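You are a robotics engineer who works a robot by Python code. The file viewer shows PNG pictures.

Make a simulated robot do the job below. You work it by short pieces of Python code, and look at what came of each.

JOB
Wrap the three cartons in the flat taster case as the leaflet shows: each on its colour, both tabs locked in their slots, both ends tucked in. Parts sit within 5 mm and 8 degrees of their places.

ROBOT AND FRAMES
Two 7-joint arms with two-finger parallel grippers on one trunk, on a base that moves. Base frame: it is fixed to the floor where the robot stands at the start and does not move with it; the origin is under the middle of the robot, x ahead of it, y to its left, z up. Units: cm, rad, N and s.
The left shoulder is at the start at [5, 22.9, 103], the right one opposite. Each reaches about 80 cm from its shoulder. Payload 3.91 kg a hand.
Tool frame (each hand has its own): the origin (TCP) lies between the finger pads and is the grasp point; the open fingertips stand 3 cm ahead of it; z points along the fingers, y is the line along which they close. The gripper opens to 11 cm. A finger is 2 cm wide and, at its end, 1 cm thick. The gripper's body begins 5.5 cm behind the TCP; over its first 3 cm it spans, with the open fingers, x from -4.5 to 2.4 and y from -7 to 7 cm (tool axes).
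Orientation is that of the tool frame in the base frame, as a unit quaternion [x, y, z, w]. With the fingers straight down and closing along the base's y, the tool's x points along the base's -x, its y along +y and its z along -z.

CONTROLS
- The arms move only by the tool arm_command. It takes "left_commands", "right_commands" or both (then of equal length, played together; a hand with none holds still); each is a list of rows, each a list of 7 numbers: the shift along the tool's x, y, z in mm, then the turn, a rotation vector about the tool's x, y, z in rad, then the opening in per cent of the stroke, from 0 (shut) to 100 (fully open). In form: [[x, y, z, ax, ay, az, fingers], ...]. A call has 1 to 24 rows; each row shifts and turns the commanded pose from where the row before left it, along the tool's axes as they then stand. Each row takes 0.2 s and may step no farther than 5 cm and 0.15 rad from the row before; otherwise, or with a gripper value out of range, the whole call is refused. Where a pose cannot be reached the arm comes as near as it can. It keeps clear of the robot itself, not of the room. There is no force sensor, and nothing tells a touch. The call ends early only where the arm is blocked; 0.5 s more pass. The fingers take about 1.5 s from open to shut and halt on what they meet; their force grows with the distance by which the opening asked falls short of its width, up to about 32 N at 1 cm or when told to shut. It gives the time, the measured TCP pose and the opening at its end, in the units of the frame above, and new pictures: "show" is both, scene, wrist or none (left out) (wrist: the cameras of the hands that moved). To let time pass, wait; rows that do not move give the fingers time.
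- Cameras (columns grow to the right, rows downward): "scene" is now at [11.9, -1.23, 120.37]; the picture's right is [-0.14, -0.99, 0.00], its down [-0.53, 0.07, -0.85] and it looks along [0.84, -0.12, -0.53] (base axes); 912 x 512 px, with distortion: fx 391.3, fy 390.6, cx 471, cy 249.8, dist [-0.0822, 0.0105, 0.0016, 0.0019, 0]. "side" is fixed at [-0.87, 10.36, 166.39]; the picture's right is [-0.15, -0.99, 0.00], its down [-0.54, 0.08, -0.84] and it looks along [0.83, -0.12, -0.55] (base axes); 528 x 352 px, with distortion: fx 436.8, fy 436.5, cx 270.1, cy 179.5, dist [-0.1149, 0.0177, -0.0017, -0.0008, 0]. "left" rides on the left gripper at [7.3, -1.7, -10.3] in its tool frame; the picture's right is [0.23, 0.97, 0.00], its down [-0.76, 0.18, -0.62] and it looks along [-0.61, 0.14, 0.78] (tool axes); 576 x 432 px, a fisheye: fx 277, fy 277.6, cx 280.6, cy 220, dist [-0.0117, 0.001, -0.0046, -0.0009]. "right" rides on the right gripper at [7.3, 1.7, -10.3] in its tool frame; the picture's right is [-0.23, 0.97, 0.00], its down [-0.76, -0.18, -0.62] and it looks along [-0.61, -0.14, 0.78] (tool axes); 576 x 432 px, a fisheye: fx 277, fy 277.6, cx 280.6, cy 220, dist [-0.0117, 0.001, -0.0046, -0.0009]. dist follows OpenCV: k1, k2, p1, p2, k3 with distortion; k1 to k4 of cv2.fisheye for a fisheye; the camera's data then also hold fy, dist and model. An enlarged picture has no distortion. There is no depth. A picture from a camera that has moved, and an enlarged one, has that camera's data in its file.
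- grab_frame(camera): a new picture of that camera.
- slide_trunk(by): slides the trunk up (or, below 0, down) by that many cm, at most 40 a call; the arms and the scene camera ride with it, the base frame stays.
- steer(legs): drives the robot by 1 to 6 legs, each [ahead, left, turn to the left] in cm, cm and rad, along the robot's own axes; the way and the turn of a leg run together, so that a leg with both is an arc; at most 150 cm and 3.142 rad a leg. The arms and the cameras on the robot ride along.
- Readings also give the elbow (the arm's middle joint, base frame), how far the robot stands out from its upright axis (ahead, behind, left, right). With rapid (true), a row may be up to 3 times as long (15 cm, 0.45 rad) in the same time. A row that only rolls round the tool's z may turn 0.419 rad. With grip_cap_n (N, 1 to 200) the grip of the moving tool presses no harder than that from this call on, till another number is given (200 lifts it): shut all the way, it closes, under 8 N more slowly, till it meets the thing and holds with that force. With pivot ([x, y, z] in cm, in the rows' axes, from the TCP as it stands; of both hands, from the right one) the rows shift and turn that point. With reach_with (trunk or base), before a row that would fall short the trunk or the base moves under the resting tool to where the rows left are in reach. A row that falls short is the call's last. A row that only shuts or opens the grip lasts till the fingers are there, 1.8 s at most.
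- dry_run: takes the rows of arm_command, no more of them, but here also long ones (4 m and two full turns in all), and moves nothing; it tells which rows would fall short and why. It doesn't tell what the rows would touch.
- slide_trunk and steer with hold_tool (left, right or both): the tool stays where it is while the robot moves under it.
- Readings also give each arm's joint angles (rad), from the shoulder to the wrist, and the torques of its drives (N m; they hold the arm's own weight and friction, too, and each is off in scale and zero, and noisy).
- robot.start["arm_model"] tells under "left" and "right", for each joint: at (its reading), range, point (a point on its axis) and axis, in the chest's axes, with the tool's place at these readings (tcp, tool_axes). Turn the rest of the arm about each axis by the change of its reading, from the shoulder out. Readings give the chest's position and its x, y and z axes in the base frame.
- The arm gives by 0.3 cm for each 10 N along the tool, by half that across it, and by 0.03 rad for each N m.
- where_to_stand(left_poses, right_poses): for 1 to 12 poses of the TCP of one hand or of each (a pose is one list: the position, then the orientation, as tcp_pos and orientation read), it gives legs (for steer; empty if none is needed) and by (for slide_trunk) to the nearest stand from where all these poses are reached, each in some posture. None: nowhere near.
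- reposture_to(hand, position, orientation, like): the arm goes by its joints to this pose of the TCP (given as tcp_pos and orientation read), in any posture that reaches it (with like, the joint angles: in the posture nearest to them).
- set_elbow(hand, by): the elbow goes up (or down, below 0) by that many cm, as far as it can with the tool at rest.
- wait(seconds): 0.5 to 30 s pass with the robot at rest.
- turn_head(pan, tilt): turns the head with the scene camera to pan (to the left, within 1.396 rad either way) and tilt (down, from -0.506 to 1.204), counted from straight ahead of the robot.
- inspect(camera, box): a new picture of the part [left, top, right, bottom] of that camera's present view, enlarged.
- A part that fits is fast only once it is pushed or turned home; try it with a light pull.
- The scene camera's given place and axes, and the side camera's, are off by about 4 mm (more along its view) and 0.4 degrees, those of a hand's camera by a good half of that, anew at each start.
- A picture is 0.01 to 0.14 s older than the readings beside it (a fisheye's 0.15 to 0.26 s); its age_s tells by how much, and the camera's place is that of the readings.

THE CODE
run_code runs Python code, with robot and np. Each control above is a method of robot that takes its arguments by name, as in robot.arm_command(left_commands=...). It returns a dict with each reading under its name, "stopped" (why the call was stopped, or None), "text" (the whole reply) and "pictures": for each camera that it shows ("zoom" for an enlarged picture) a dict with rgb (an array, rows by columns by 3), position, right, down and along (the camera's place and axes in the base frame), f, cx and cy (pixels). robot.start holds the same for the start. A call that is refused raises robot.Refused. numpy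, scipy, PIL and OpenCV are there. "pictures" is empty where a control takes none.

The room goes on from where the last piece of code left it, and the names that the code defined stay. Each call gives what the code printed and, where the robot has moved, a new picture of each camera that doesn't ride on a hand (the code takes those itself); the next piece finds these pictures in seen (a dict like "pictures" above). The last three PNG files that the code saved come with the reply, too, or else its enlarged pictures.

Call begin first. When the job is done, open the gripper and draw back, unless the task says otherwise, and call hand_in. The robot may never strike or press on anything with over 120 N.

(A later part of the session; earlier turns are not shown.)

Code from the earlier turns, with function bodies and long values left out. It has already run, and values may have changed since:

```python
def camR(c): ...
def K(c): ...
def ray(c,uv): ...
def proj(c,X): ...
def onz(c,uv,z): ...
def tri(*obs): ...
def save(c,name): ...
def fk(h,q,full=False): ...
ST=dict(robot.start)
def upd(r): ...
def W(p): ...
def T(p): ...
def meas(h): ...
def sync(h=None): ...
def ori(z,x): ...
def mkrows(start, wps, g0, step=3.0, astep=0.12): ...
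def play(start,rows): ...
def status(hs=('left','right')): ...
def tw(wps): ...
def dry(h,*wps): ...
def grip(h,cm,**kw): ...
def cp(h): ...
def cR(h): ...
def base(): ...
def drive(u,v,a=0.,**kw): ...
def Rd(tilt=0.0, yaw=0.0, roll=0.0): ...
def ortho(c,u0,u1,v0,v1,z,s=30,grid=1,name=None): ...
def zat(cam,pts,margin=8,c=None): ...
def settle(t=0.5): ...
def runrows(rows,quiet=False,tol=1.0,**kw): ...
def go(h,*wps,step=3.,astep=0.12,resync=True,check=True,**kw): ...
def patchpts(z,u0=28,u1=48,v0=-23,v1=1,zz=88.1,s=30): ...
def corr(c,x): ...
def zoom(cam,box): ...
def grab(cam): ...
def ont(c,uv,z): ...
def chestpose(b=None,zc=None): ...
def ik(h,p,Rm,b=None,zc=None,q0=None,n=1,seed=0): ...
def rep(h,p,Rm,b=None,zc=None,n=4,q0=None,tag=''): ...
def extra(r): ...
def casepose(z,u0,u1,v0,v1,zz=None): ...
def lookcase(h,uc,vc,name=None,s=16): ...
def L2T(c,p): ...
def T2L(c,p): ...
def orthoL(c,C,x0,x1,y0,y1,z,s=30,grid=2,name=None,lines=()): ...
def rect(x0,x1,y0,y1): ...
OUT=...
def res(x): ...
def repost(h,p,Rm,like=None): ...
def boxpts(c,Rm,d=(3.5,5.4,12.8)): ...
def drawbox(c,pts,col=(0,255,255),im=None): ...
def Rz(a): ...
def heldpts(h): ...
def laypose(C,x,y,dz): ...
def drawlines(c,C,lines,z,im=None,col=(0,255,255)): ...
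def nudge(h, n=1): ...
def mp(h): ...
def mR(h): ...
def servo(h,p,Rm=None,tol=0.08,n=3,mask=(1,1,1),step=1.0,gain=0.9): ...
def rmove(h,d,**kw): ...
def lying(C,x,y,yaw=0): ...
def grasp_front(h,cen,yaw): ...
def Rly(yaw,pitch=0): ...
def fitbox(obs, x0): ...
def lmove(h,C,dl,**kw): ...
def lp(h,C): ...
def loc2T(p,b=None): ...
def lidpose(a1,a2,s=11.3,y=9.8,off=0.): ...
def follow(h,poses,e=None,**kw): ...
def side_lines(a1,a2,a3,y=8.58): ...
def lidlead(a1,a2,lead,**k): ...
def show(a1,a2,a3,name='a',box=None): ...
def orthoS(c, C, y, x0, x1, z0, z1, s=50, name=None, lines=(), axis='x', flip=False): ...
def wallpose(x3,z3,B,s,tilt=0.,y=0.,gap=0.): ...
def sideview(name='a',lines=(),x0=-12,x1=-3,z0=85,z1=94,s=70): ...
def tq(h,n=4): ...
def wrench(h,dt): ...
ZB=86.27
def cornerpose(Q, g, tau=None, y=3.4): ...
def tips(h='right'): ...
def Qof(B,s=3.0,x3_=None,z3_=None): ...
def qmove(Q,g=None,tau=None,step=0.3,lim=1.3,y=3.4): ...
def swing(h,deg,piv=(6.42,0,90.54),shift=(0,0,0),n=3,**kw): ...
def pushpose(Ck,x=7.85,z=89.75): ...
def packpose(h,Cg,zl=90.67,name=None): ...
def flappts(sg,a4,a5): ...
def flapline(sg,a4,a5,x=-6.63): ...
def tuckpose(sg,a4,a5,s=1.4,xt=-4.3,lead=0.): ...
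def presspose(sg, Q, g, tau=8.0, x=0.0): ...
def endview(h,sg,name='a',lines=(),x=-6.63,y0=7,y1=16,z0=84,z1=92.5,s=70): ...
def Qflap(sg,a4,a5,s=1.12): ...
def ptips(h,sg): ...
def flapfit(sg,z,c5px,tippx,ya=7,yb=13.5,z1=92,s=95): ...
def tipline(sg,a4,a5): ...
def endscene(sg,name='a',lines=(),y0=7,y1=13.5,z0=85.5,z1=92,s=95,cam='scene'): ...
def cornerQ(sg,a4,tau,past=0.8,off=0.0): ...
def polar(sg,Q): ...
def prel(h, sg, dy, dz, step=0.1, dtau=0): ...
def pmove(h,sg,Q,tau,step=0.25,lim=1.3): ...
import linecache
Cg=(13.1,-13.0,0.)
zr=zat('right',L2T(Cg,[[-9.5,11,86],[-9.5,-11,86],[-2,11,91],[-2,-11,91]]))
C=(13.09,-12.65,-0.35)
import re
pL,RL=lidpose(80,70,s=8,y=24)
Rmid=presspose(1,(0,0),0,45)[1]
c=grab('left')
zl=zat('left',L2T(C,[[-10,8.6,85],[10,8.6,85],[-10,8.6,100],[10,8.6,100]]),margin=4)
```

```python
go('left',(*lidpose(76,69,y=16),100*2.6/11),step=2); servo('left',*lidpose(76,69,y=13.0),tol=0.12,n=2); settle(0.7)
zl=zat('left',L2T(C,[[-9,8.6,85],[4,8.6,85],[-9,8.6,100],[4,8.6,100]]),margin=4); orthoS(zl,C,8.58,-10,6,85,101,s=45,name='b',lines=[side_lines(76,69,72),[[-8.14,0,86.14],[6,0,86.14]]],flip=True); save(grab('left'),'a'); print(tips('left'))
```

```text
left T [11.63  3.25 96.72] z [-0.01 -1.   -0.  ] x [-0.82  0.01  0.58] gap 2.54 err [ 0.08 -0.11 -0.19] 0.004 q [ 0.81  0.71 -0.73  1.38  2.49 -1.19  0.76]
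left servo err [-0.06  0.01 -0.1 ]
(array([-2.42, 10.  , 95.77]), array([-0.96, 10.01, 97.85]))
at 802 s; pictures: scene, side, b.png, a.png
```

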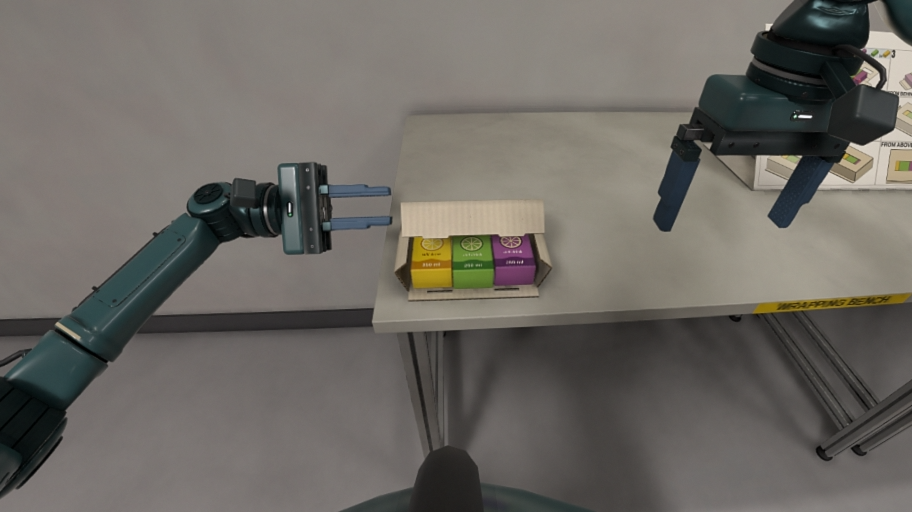

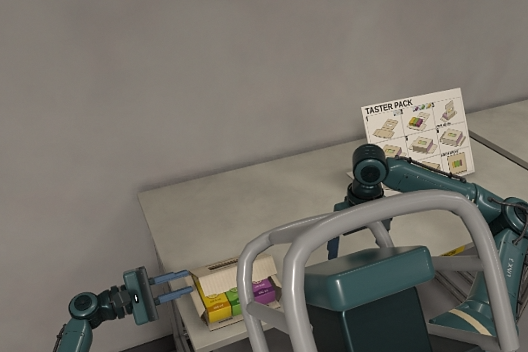

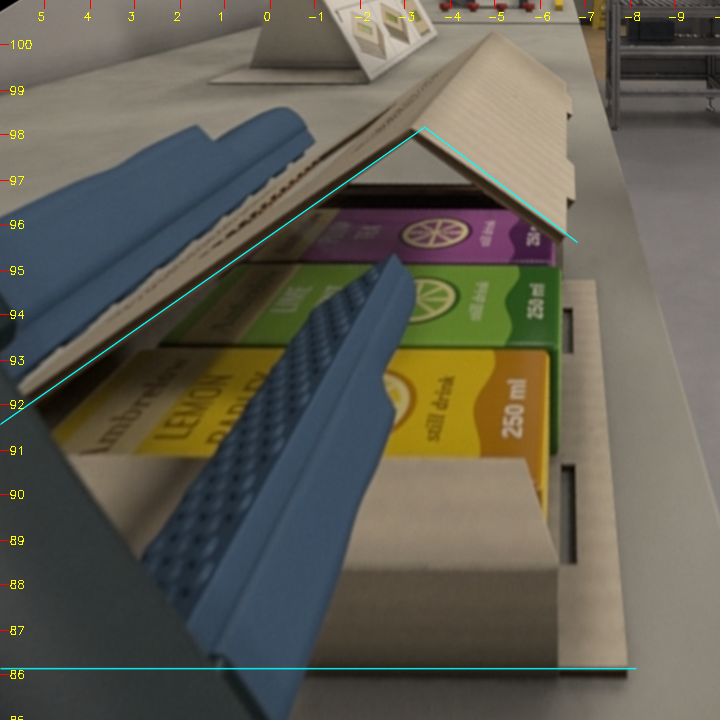

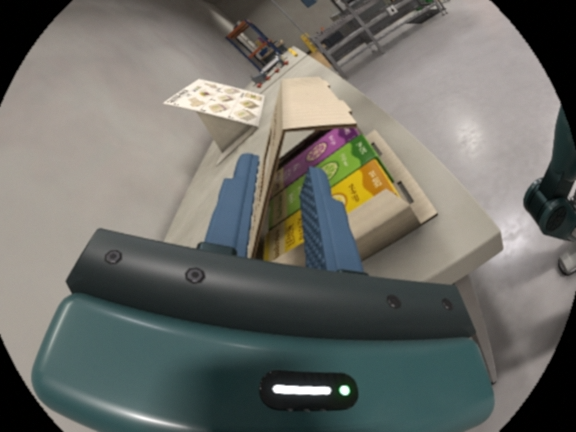

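```python
DL=np.array([0.18,0,0.0])
def lidL(a1,a2,lead=0,**k):
    p,Rm=lidlead(a1,a2,lead,**k); return p+DL,Rm
follow('left',[lidL(76,69,y=10.0)],step=0.6,quiet=True); servo('left',*lidL(76,69,y=10.0),tol=0.12,n=1)
grip('left',0,grip_cap_n=22); settle(0.7); print(ST['left_finger_gap'])
follow('left',[lidL(a1,a2,ld,y=10.0) for a1,a2,ld in ((80,71,0),(85,73,0),(90,76,0))],step=0.4); servo('left',*lidL(90,76,0,y=10.0),tol=0.1,n=1); settle(0.7)
zl=zat('left',L2T(C,[[-9,8.6,85],[0,8.6,85],[-9,8.6,96],[0,8.6,96]]),margin=4); orthoS(zl,C,8.58,-11,2,85,97,s=55,name='b',lines=[side_lines(90,76,72),[[-8.14,0,86.14],[6,0,86.14]]],flip=True); save(grab('left'),'a'); print(tips('left'))
zz=zat('scene',L2T(C,[[-10,14,85],[-10,-14,85],[10,14,96],[10,-14,96]])); save(drawlines(zz,C,OUT[:3]+[side_lines(90,76,72),side_lines(90,76,72,-8.58)],ZB),'c')
```

```text
left servo err [-0.04  0.04 -0.  ]
left T [11.65 -2.6  96.91] z [-0.01 -1.    0.  ] x [-0.82  0.01  0.57] gap 0.21 err [-0.03  0.06 -0.04] 0.001 q [ 0.83  0.61 -0.77  1.42  2.41 -1.07  0.81]
0.21
left T [ 8.95 -2.61 93.16] z [-0. -1.  0.] x [-0.97  0.    0.24] gap 0.21 err [-0.    0.07 -0.17] 0.004 q [ 0.68  0.62 -0.71  1.5   2.36 -1.06  0.4 ]
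left servo err [ 0.03 -0.12  0.03]
(array([-4.21,  6.88, 93.23]), array([-4.16,  6.88, 93.44]))
at 811 s; pictures: scene, side, b.png, a.png, c.png
```

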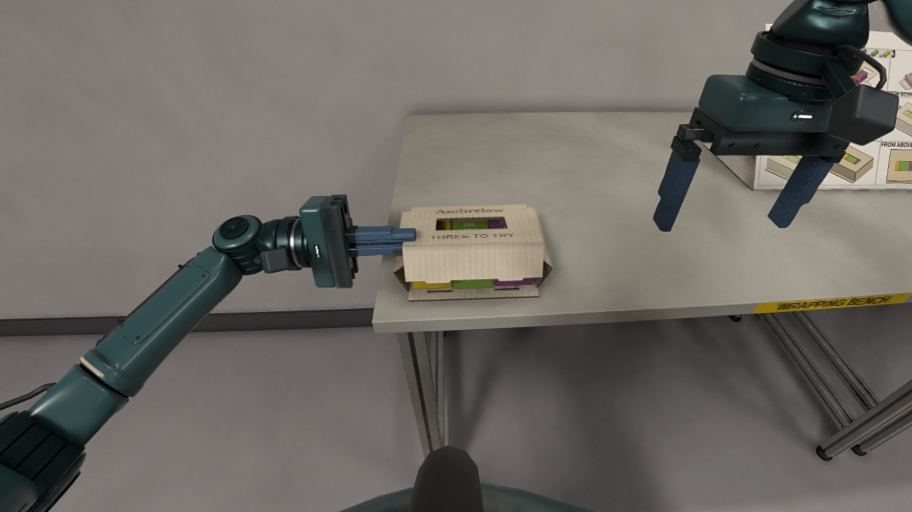

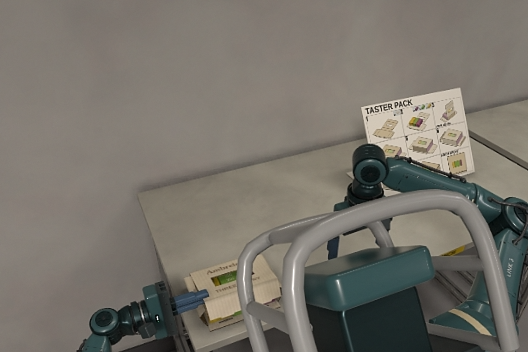

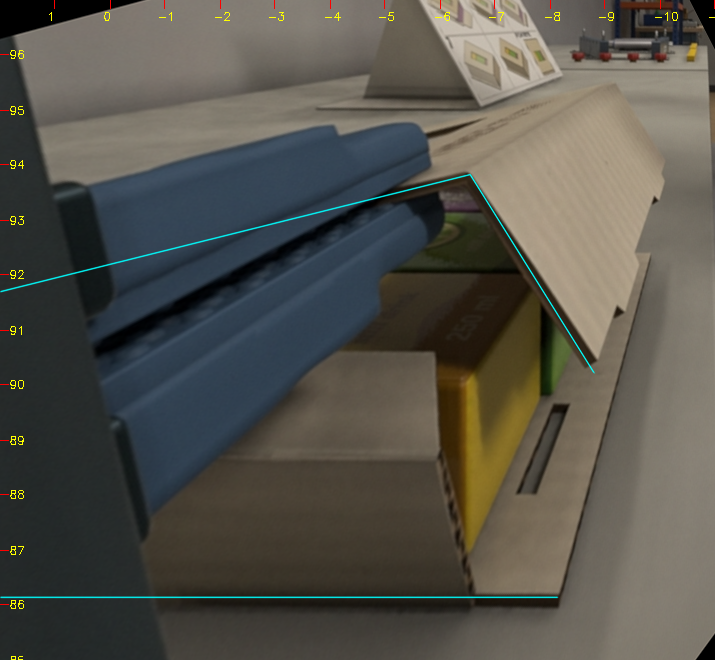

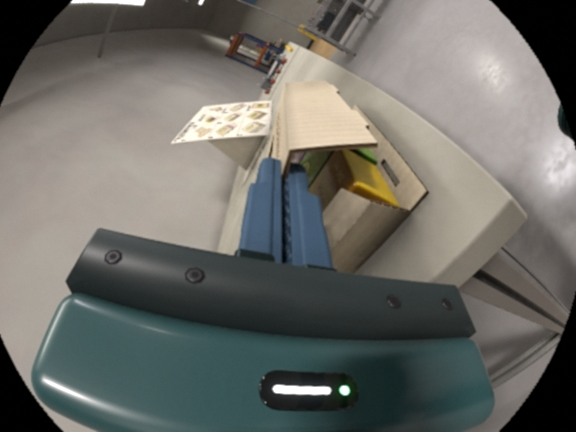

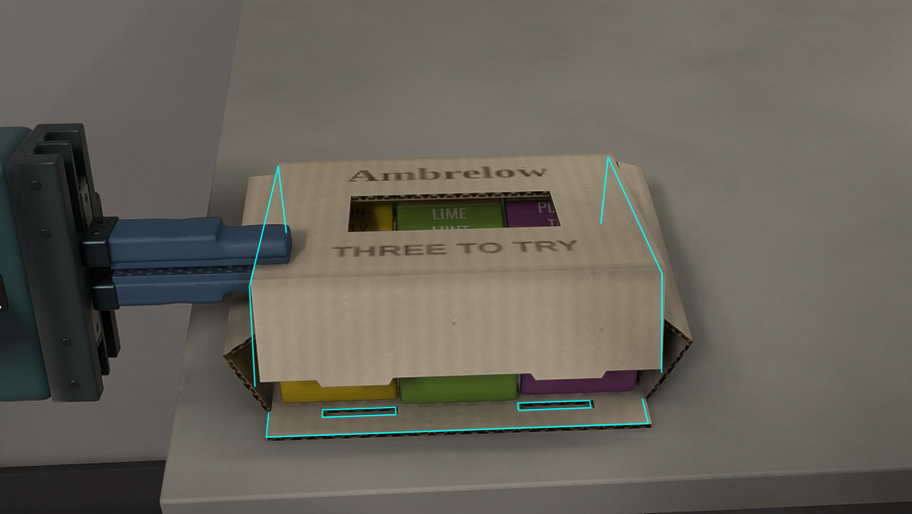

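```python
status()
TAU=18.4
p,Rm=cornerpose((-9.3,96.),7.0,y=3.2)
go('right',(np.array([0.,-24,107]),Rd(10,0,-60),7/11*100),(p+[0,0,3],Rm),(p,Rm),step=2); servo('right',p,Rm,tol=0.12,n=2)
qmove(np.array([-9.0,92.5]),step=0.6,y=3.2); qmove(np.array([-8.75,91.25]),step=0.3,y=3.2); settle(0.7)
print(tips()); sideview('a',x0=-12,x1=0,z0=85,z1=97,s=55); save(grab('right'),'b')
```

```text
left T [ 8.96 -2.75 93.34] z [-0. -1. -0.] x [-0.97  0.    0.25] gap 0.21 err [ 0.04 -0.05 -0.11] 0.005 q [ 0.68  0.63 -0.71  1.51  2.36 -1.06  0.41]
right T [ -1.97 -35.72 106.16] z [ 0.01 -0.   -1.  ] x [-1.    0.   -0.01] gap 11.01 err [0.03 0.28 0.16] 0.008 q [ 1.87  1.03 -1.41  1.97  1.89 -1.89  1.  ]
right T [ 6.02 -9.62 99.69] z [ 0.31  0.   -0.95] x [-0.01 -1.   -0.  ] gap 7.0 err [-0.16 -0.21 -0.26] 0.008 q [ 1.76  0.26 -1.53  1.7   1.46 -1.59 -0.13]
right servo err [ 0.02 -0.05  0.09]
Q [-8.9   3.36 92.58] aim [-9.  92.5] lag [0.02 0.1  0.07] left [-4.2   9.88 93.35] 0.21
Q [-8.96  3.12 91.19] aim [-8.75 91.25] lag [0.21 0.2  0.14] left [-4.2   9.88 93.35] 0.21
(array([-8.96,  3.11, 91.22]), array([-2.3 ,  3.07, 93.39]))
at 820 s; pictures: scene, side, a.png, b.png
```

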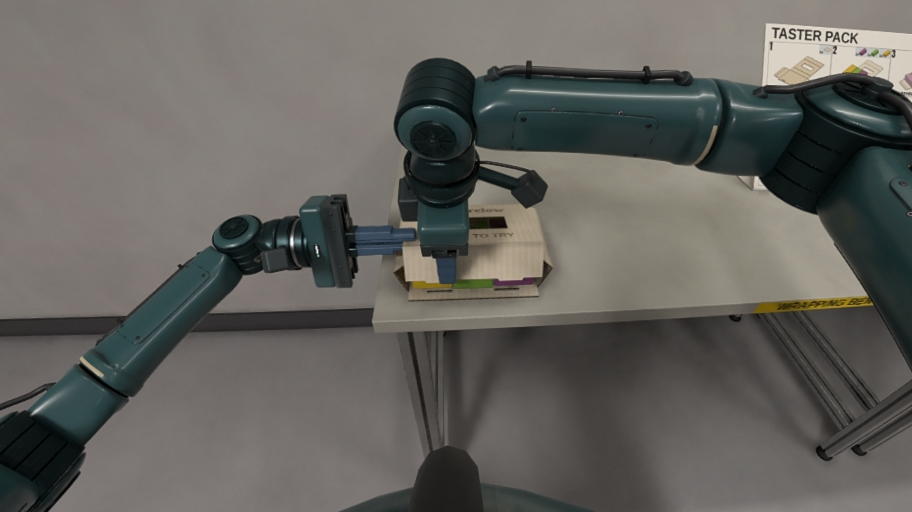

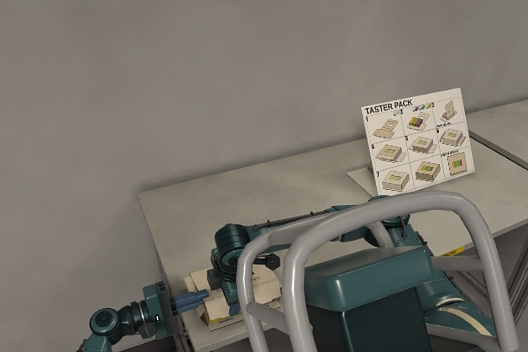

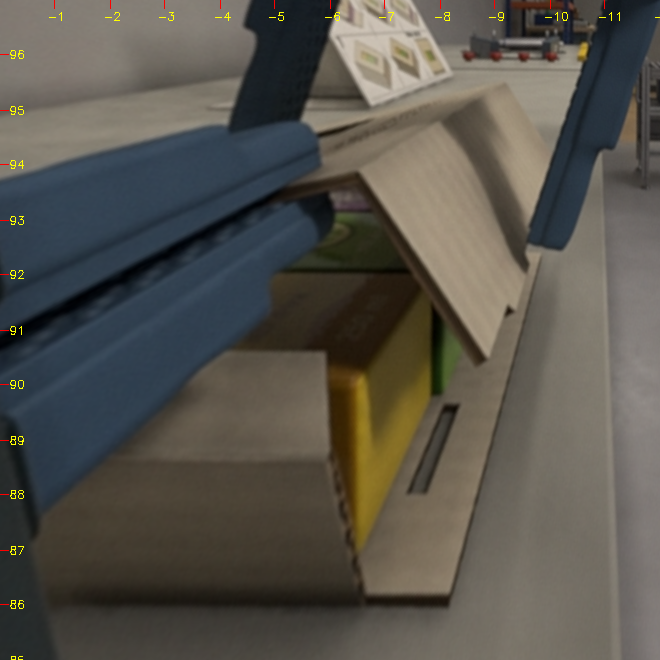

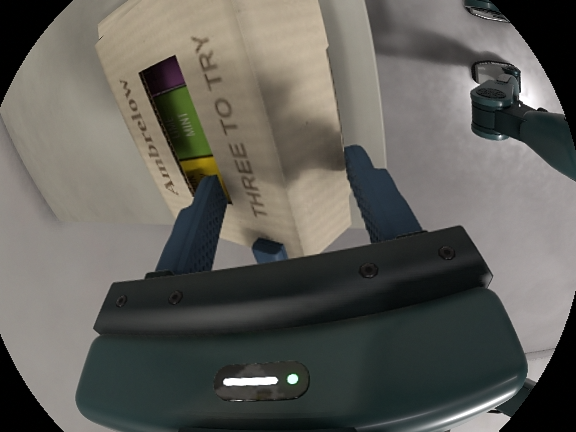

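```python
qmove(np.array([-8.35,90.85]),step=0.2,y=3.2); qmove(np.array([-8.11,90.5]),step=0.15,y=3.2); settle(0.5); print(tips())
z=zat('right',L2T(C,[[-9,6,88],[-9,0,88],[1,6,94],[1,0,94]])); save(z,'c')
grip('right',5.85,grip_cap_n=20,tol=1.6); settle(1.0)
print(tips(),ST['right_finger_gap']); sideview('a',x0=-11,x1=-1,z0=85,z1=96,s=60)
z=zat('right',L2T(C,[[-9,6,88],[-9,0,88],[1,6,94],[1,0,94]])); save(z,'b')
```

```text
Q [-8.42  3.19 90.93] aim [-8.35 90.85] lag [0.23 0.25 0.05] left [-4.2   9.88 93.34] 0.21
Q [-8.05  3.38 90.45] aim [-8.11 90.5 ] lag [0.14 0.09 0.13] left [-4.2   9.88 93.33] 0.21
(array([-8.04,  3.38, 90.45]), array([-1.36,  3.34, 92.61]))
right T [ 7.51 -9.25 94.4 ] z [ 0.31  0.   -0.95] x [-0.01 -1.   -0.  ] gap 5.93 err [-0.1  -0.09 -0.11] 0.008 q [ 1.67  0.24 -1.59  1.67  1.35 -1.52 -0.13]
(array([-7.49,  3.39, 90.59]), array([-1.86,  3.35, 92.44])) 5.93
at 824 s; pictures: scene, side, c.png, a.png, b.png
```

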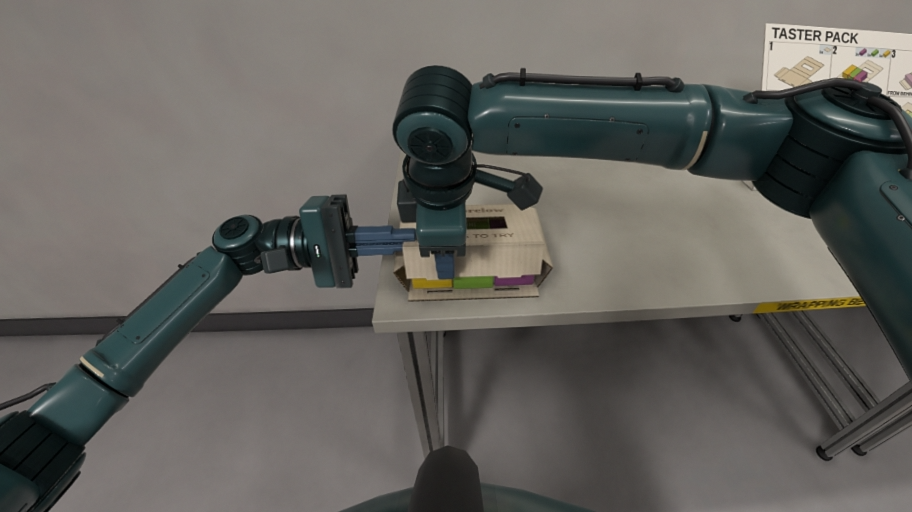

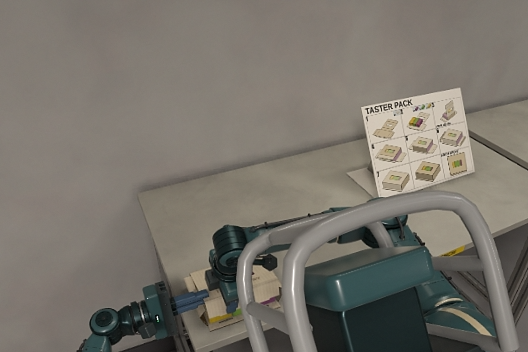

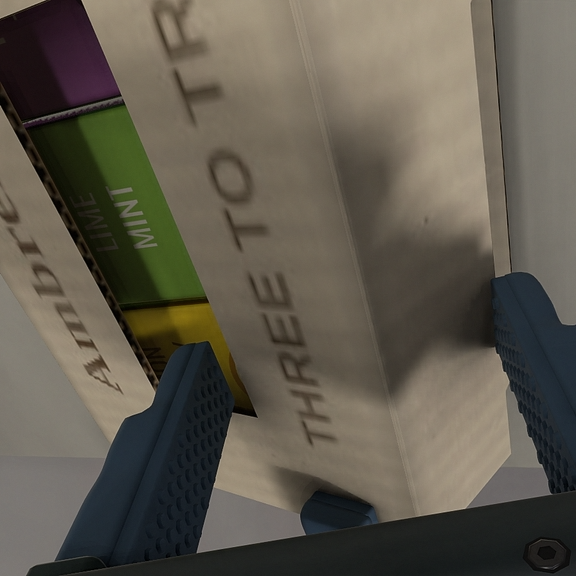

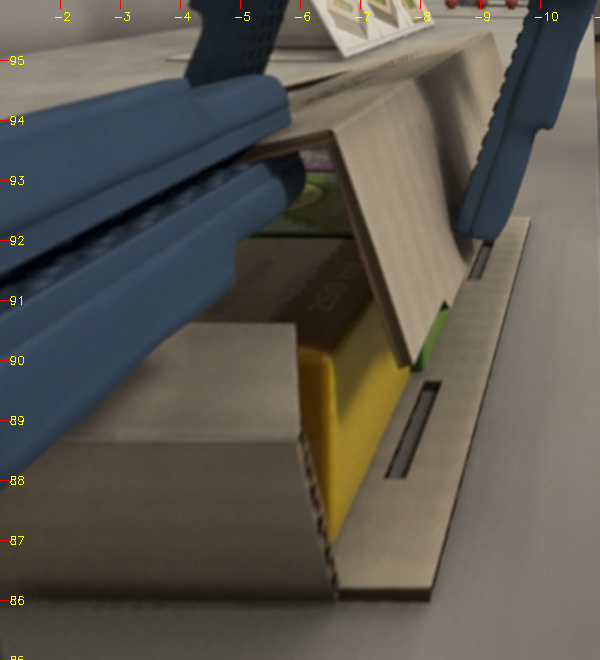

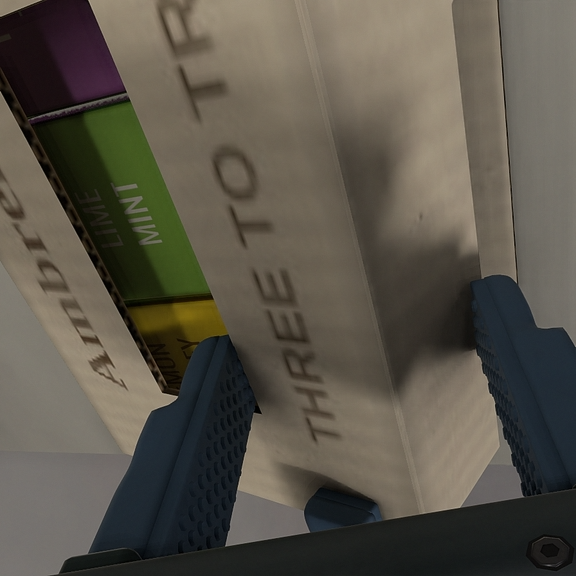

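```python
grip('right',5.5,tol=1.6); settle(1.0); print(tips(),ST['right_finger_gap'])
z=zat('right',L2T(C,[[-9,6,88],[-9,0,88],[1,6,94],[1,0,94]])); save(z,'c')
grip('left',1.1); settle(1.5); print(tips(),ST['right_finger_gap'])
sideview('a',x0=-11,x1=-1,z0=85,z1=96,s=60)
z=zat('right',L2T(C,[[-9,6,88],[-9,0,88],[1,6,94],[1,0,94]])); save(z,'b')
```

```text
right T [ 7.52 -9.26 94.42] z [ 0.31 -0.   -0.95] x [-0.01 -1.   -0.  ] gap 5.59 err [-0.1  -0.09 -0.09] 0.007 q [ 1.67  0.24 -1.59  1.67  1.35 -1.52 -0.13]
(array([-7.3 ,  3.37, 90.68]), array([-2.  ,  3.33, 92.44])) 5.59
left T [ 8.91 -2.47 93.51] z [-0. -1. -0.] x [-0.97  0.    0.24] gap 1.11 err [-0.01  0.22  0.06] 0.003 q [ 0.68  0.63 -0.71  1.51  2.36 -1.06  0.41]
(array([-7.35,  3.33, 90.61]), array([-2.03,  3.3 , 92.37])) 5.61
at 828 s; pictures: scene, side, c.png, a.png, b.png
```

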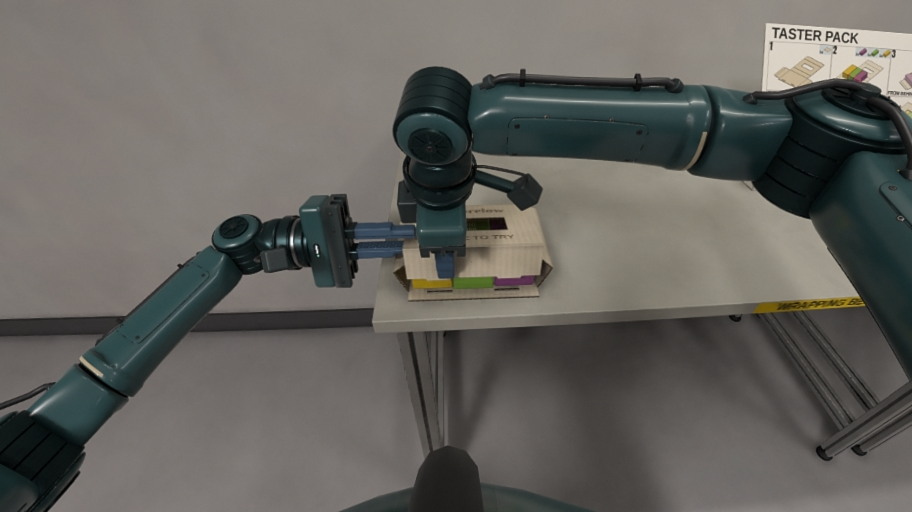

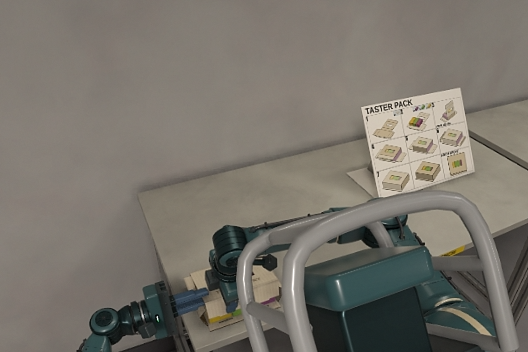

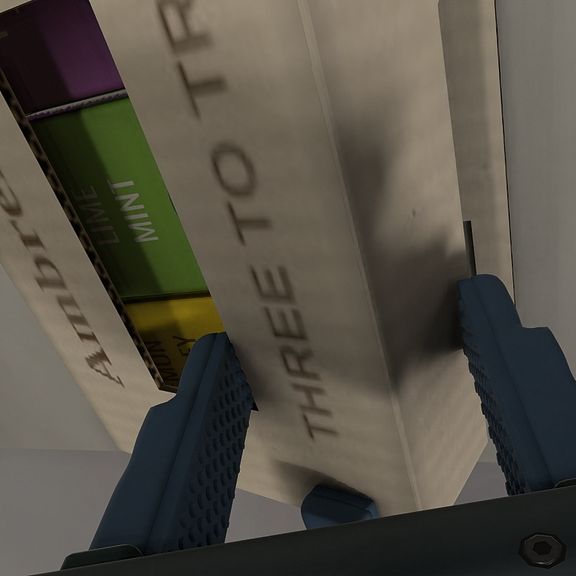

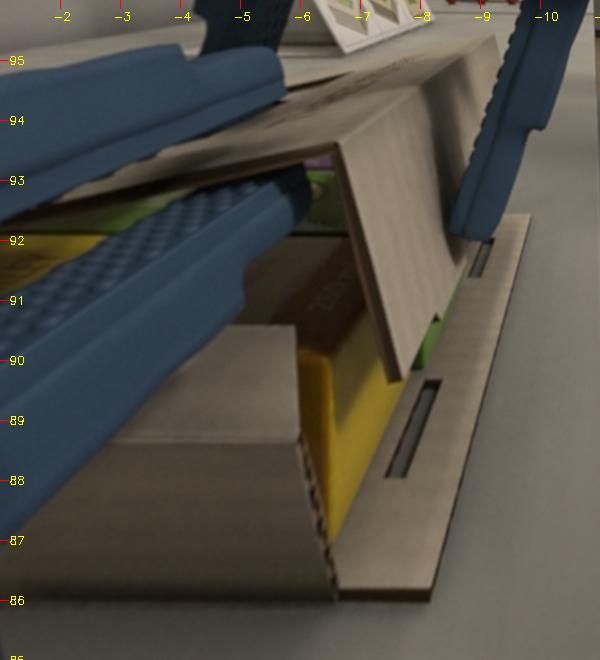

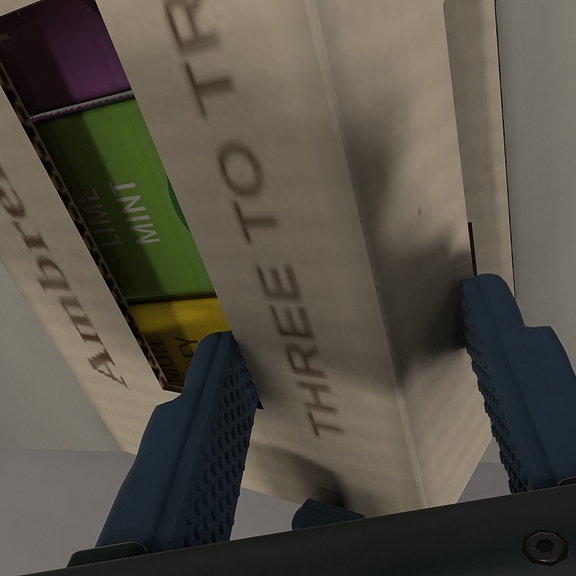

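```python
q=tips()[0]; swing('right',-3.0,piv=tuple(q),n=2,quiet=True); settle(0.7); print(tips(),ST['right_finger_gap'],mR('right')[:,2])
sideview('a',x0=-11,x1=-1,z0=85,z1=96,s=60)
z=zat('right',L2T(C,[[-4,5,91],[-4,1,91],[0,5,94],[0,1,94]])); save(z,'b')
```

```text
(array([-7.46,  3.27, 90.82]), array([-2.1 ,  3.24, 92.26])) 5.55 [ 0.26  0.   -0.97]
at 829 s; pictures: scene, side, a.png, b.png
```

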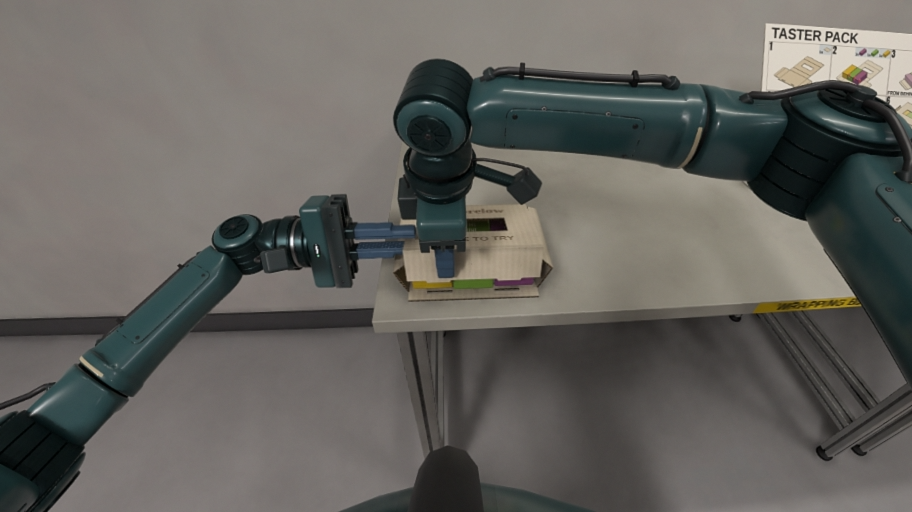

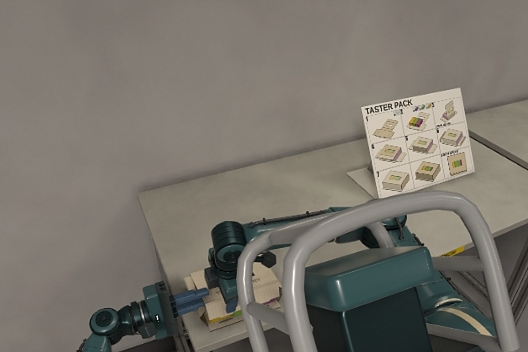

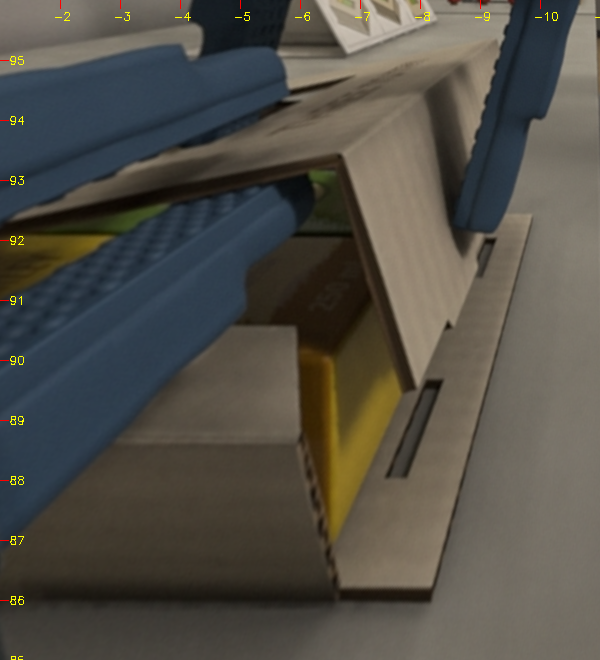

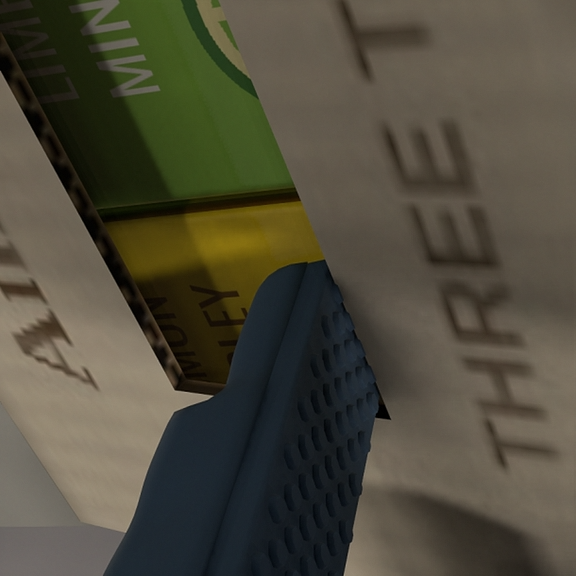

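```python
lmove('left',C,[0,0,0.5],step=0.1,tol=1.6); settle(0.7); print(tips(),ST['right_finger_gap'])
sideview('a',x0=-11,x1=-1,z0=85,z1=96,s=60)
z=zat('right',L2T(C,[[-4,5,91],[-4,1,91],[0,5,94],[0,1,94]])); save(z,'b')
```

```text
left T [ 8.92 -2.71 93.7 ] z [-0.01 -1.   -0.01] x [-0.97  0.01  0.24] gap 1.22 err [-0.   -0.01 -0.25] 0.009 q [ 0.69  0.63 -0.71  1.51  2.35 -1.06  0.43]
(array([-7.52,  3.34, 90.97]), array([-2.16,  3.32, 92.44])) 5.56
at 831 s; pictures: scene, side, a.png, b.png
```

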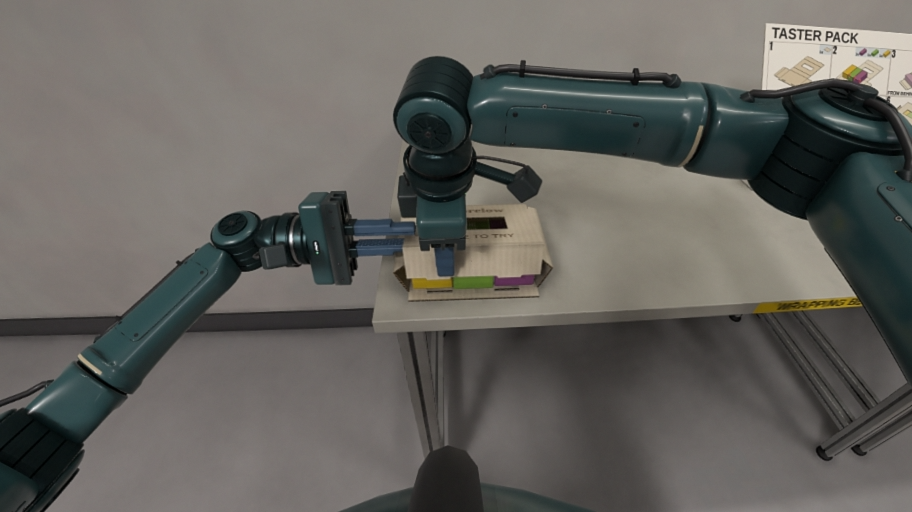

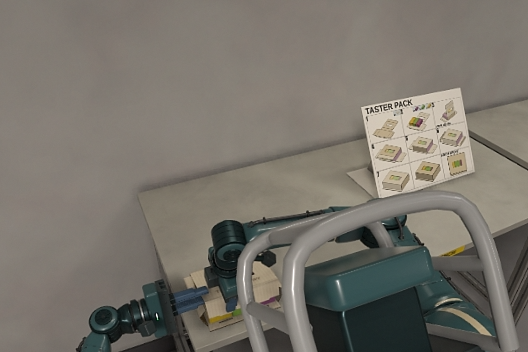

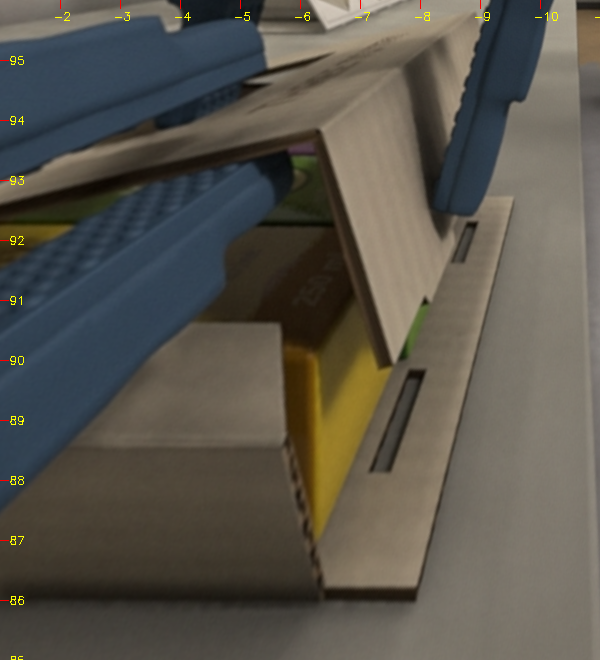

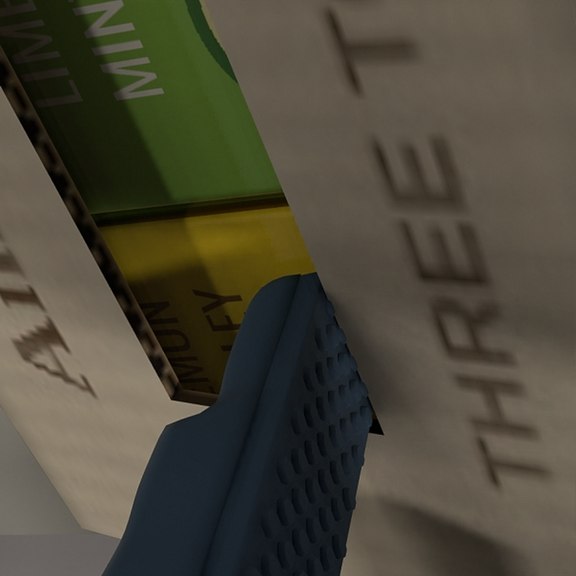

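```python
lmove('left',C,[0,0,-0.55],step=0.1,tol=1.6,quiet=True); lmove('left',C,[0,3.2,0],step=0.5); settle(1.5); print(tips(),ST['right_finger_gap'])
sideview('a',x0=-11,x1=-1,z0=85,z1=96,s=60)
z=zat('right',L2T(C,[[-4,5,91],[-4,1,91],[0,5,94],[0,1,94]])); save(z,'b')
```

```text
left T [ 8.84  0.66 93.37] z [-0. -1. -0.] x [-0.97  0.    0.24] gap 1.1 err [-0.1   0.16 -0.03] 0.003 q [ 0.66  0.68 -0.66  1.49  2.39 -1.13  0.39]
(array([-7.51,  3.35, 90.75]), array([-2.11,  3.33, 92.2 ])) 5.59
at 836 s; pictures: scene, side, a.png, b.png
```

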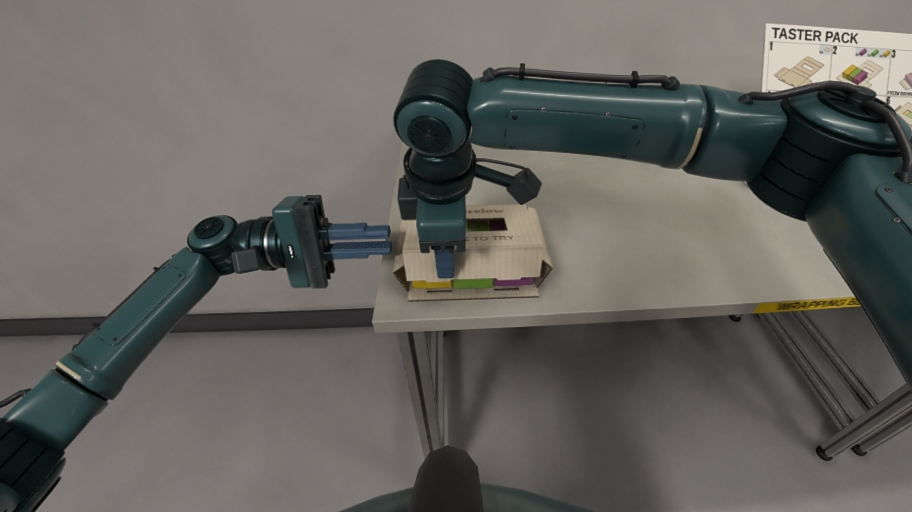

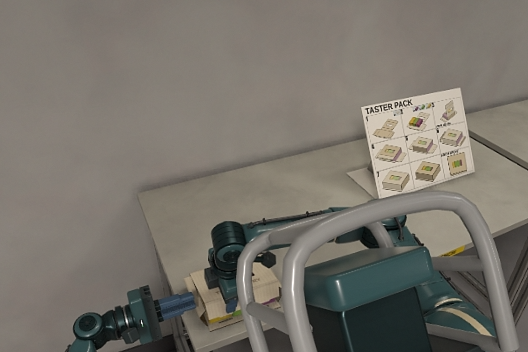

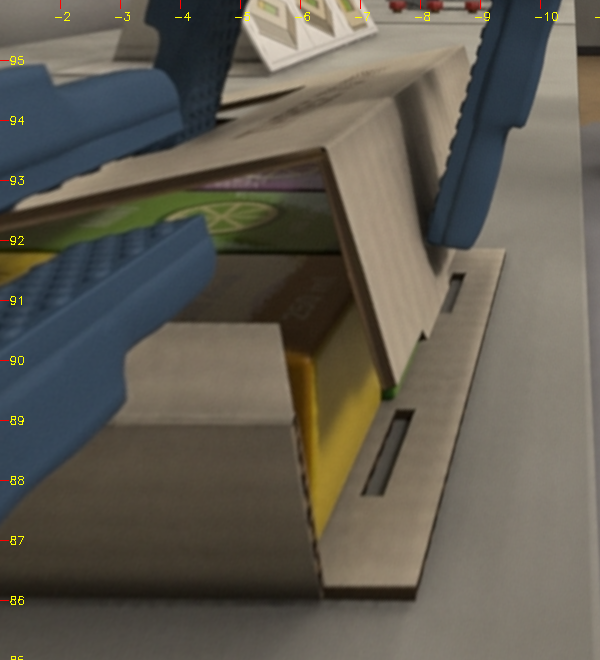

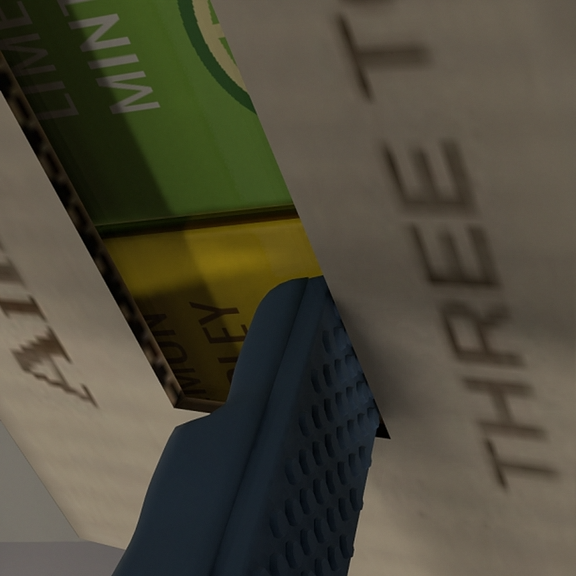

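```python
lmove('left',C,[0.3,1.0,-1.0],step=0.5,quiet=True)
swing('right',9.0,piv=(6.55,0,90.5),shift=(0.15,0,0),n=4); settle(0.7); print(tips(),ST['right_finger_gap'])
zl=sideview('a',x0=-10,x1=-4,z0=85.5,z1=92.5,s=100); print(T2L(C,T(zl['position'])))
z=zat('right',L2T(C,[[-9,6,86],[-9,-7,86],[-5,6,90],[-5,-7,90]])); save(z,'b')
zz=zat('scene',L2T(C,[[-9,11,85],[-9,-11,85],[-7,11,92],[-7,-11,92]])); save(zz,'c')
```

```text
right T [ 7.28 -9.44 92.59] z [ 0.41 -0.   -0.91] x [-0.01 -1.   -0.  ] gap 5.52 err [-0.22 -0.27  0.09] 0.006 q [ 1.65  0.25 -1.64  1.75  1.22 -1.48 -0.04]
(array([-7.13,  3.19, 88.73]), array([-2.09,  3.17, 90.98])) 5.52
[-10.64  24.52  95.57]
at 840 s; pictures: scene, side, a.png, b.png, c.png
```

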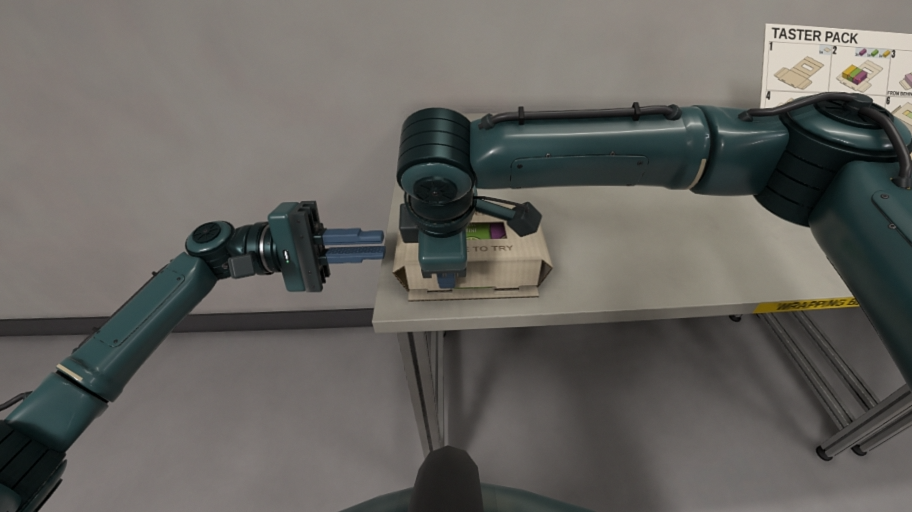

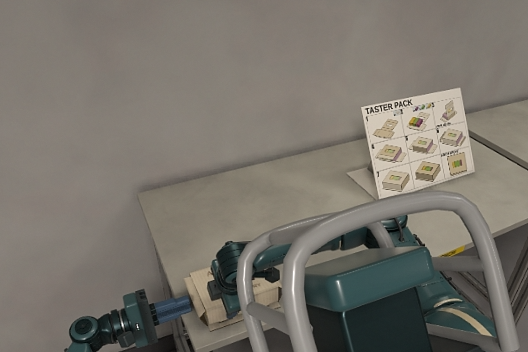

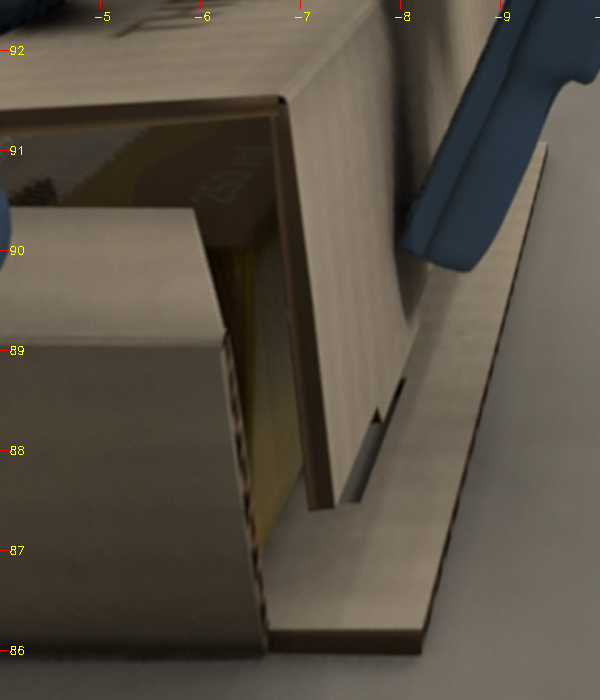

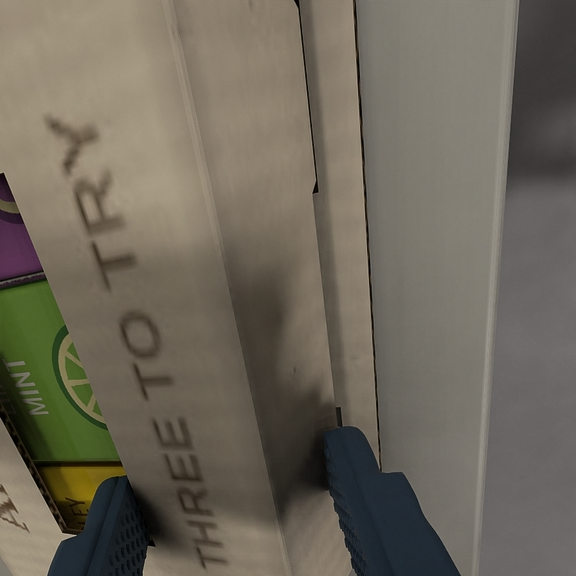

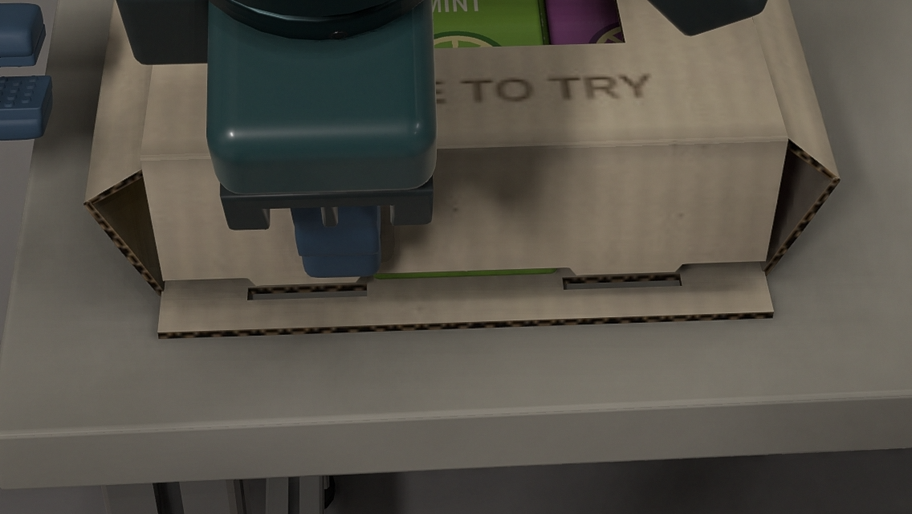

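```python
swing('right',2.9,piv=(6.55,0,90.5),shift=(0.12,0,0),n=2,step=0.15); settle(0.7); print(tips(),ST['right_finger_gap'])
zl=sideview('a',x0=-10,x1=-4,z0=85.5,z1=92.5,s=100)
z=zat('right',L2T(C,[[-9,6,86],[-9,-7,86],[-5,6,90],[-5,-7,90]])); save(z,'b')
zz=zat('scene',L2T(C,[[-9,11,85],[-9,-11,85],[-7,11,92],[-7,-11,92]])); save(zz,'c')
```

```text
right T [ 7.27 -9.32 91.78] z [ 0.45 -0.   -0.89] x [-0.01 -1.    0.  ] gap 5.52 err [-0.26 -0.15 -0.1 ] 0.009 q [ 1.65  0.25 -1.68  1.77  1.15 -1.45  0.  ]
(array([-6.95,  3.3 , 87.86]), array([-2.02,  3.28, 90.35])) 5.52
at 842 s; pictures: scene, side, a.png, b.png, c.png
```

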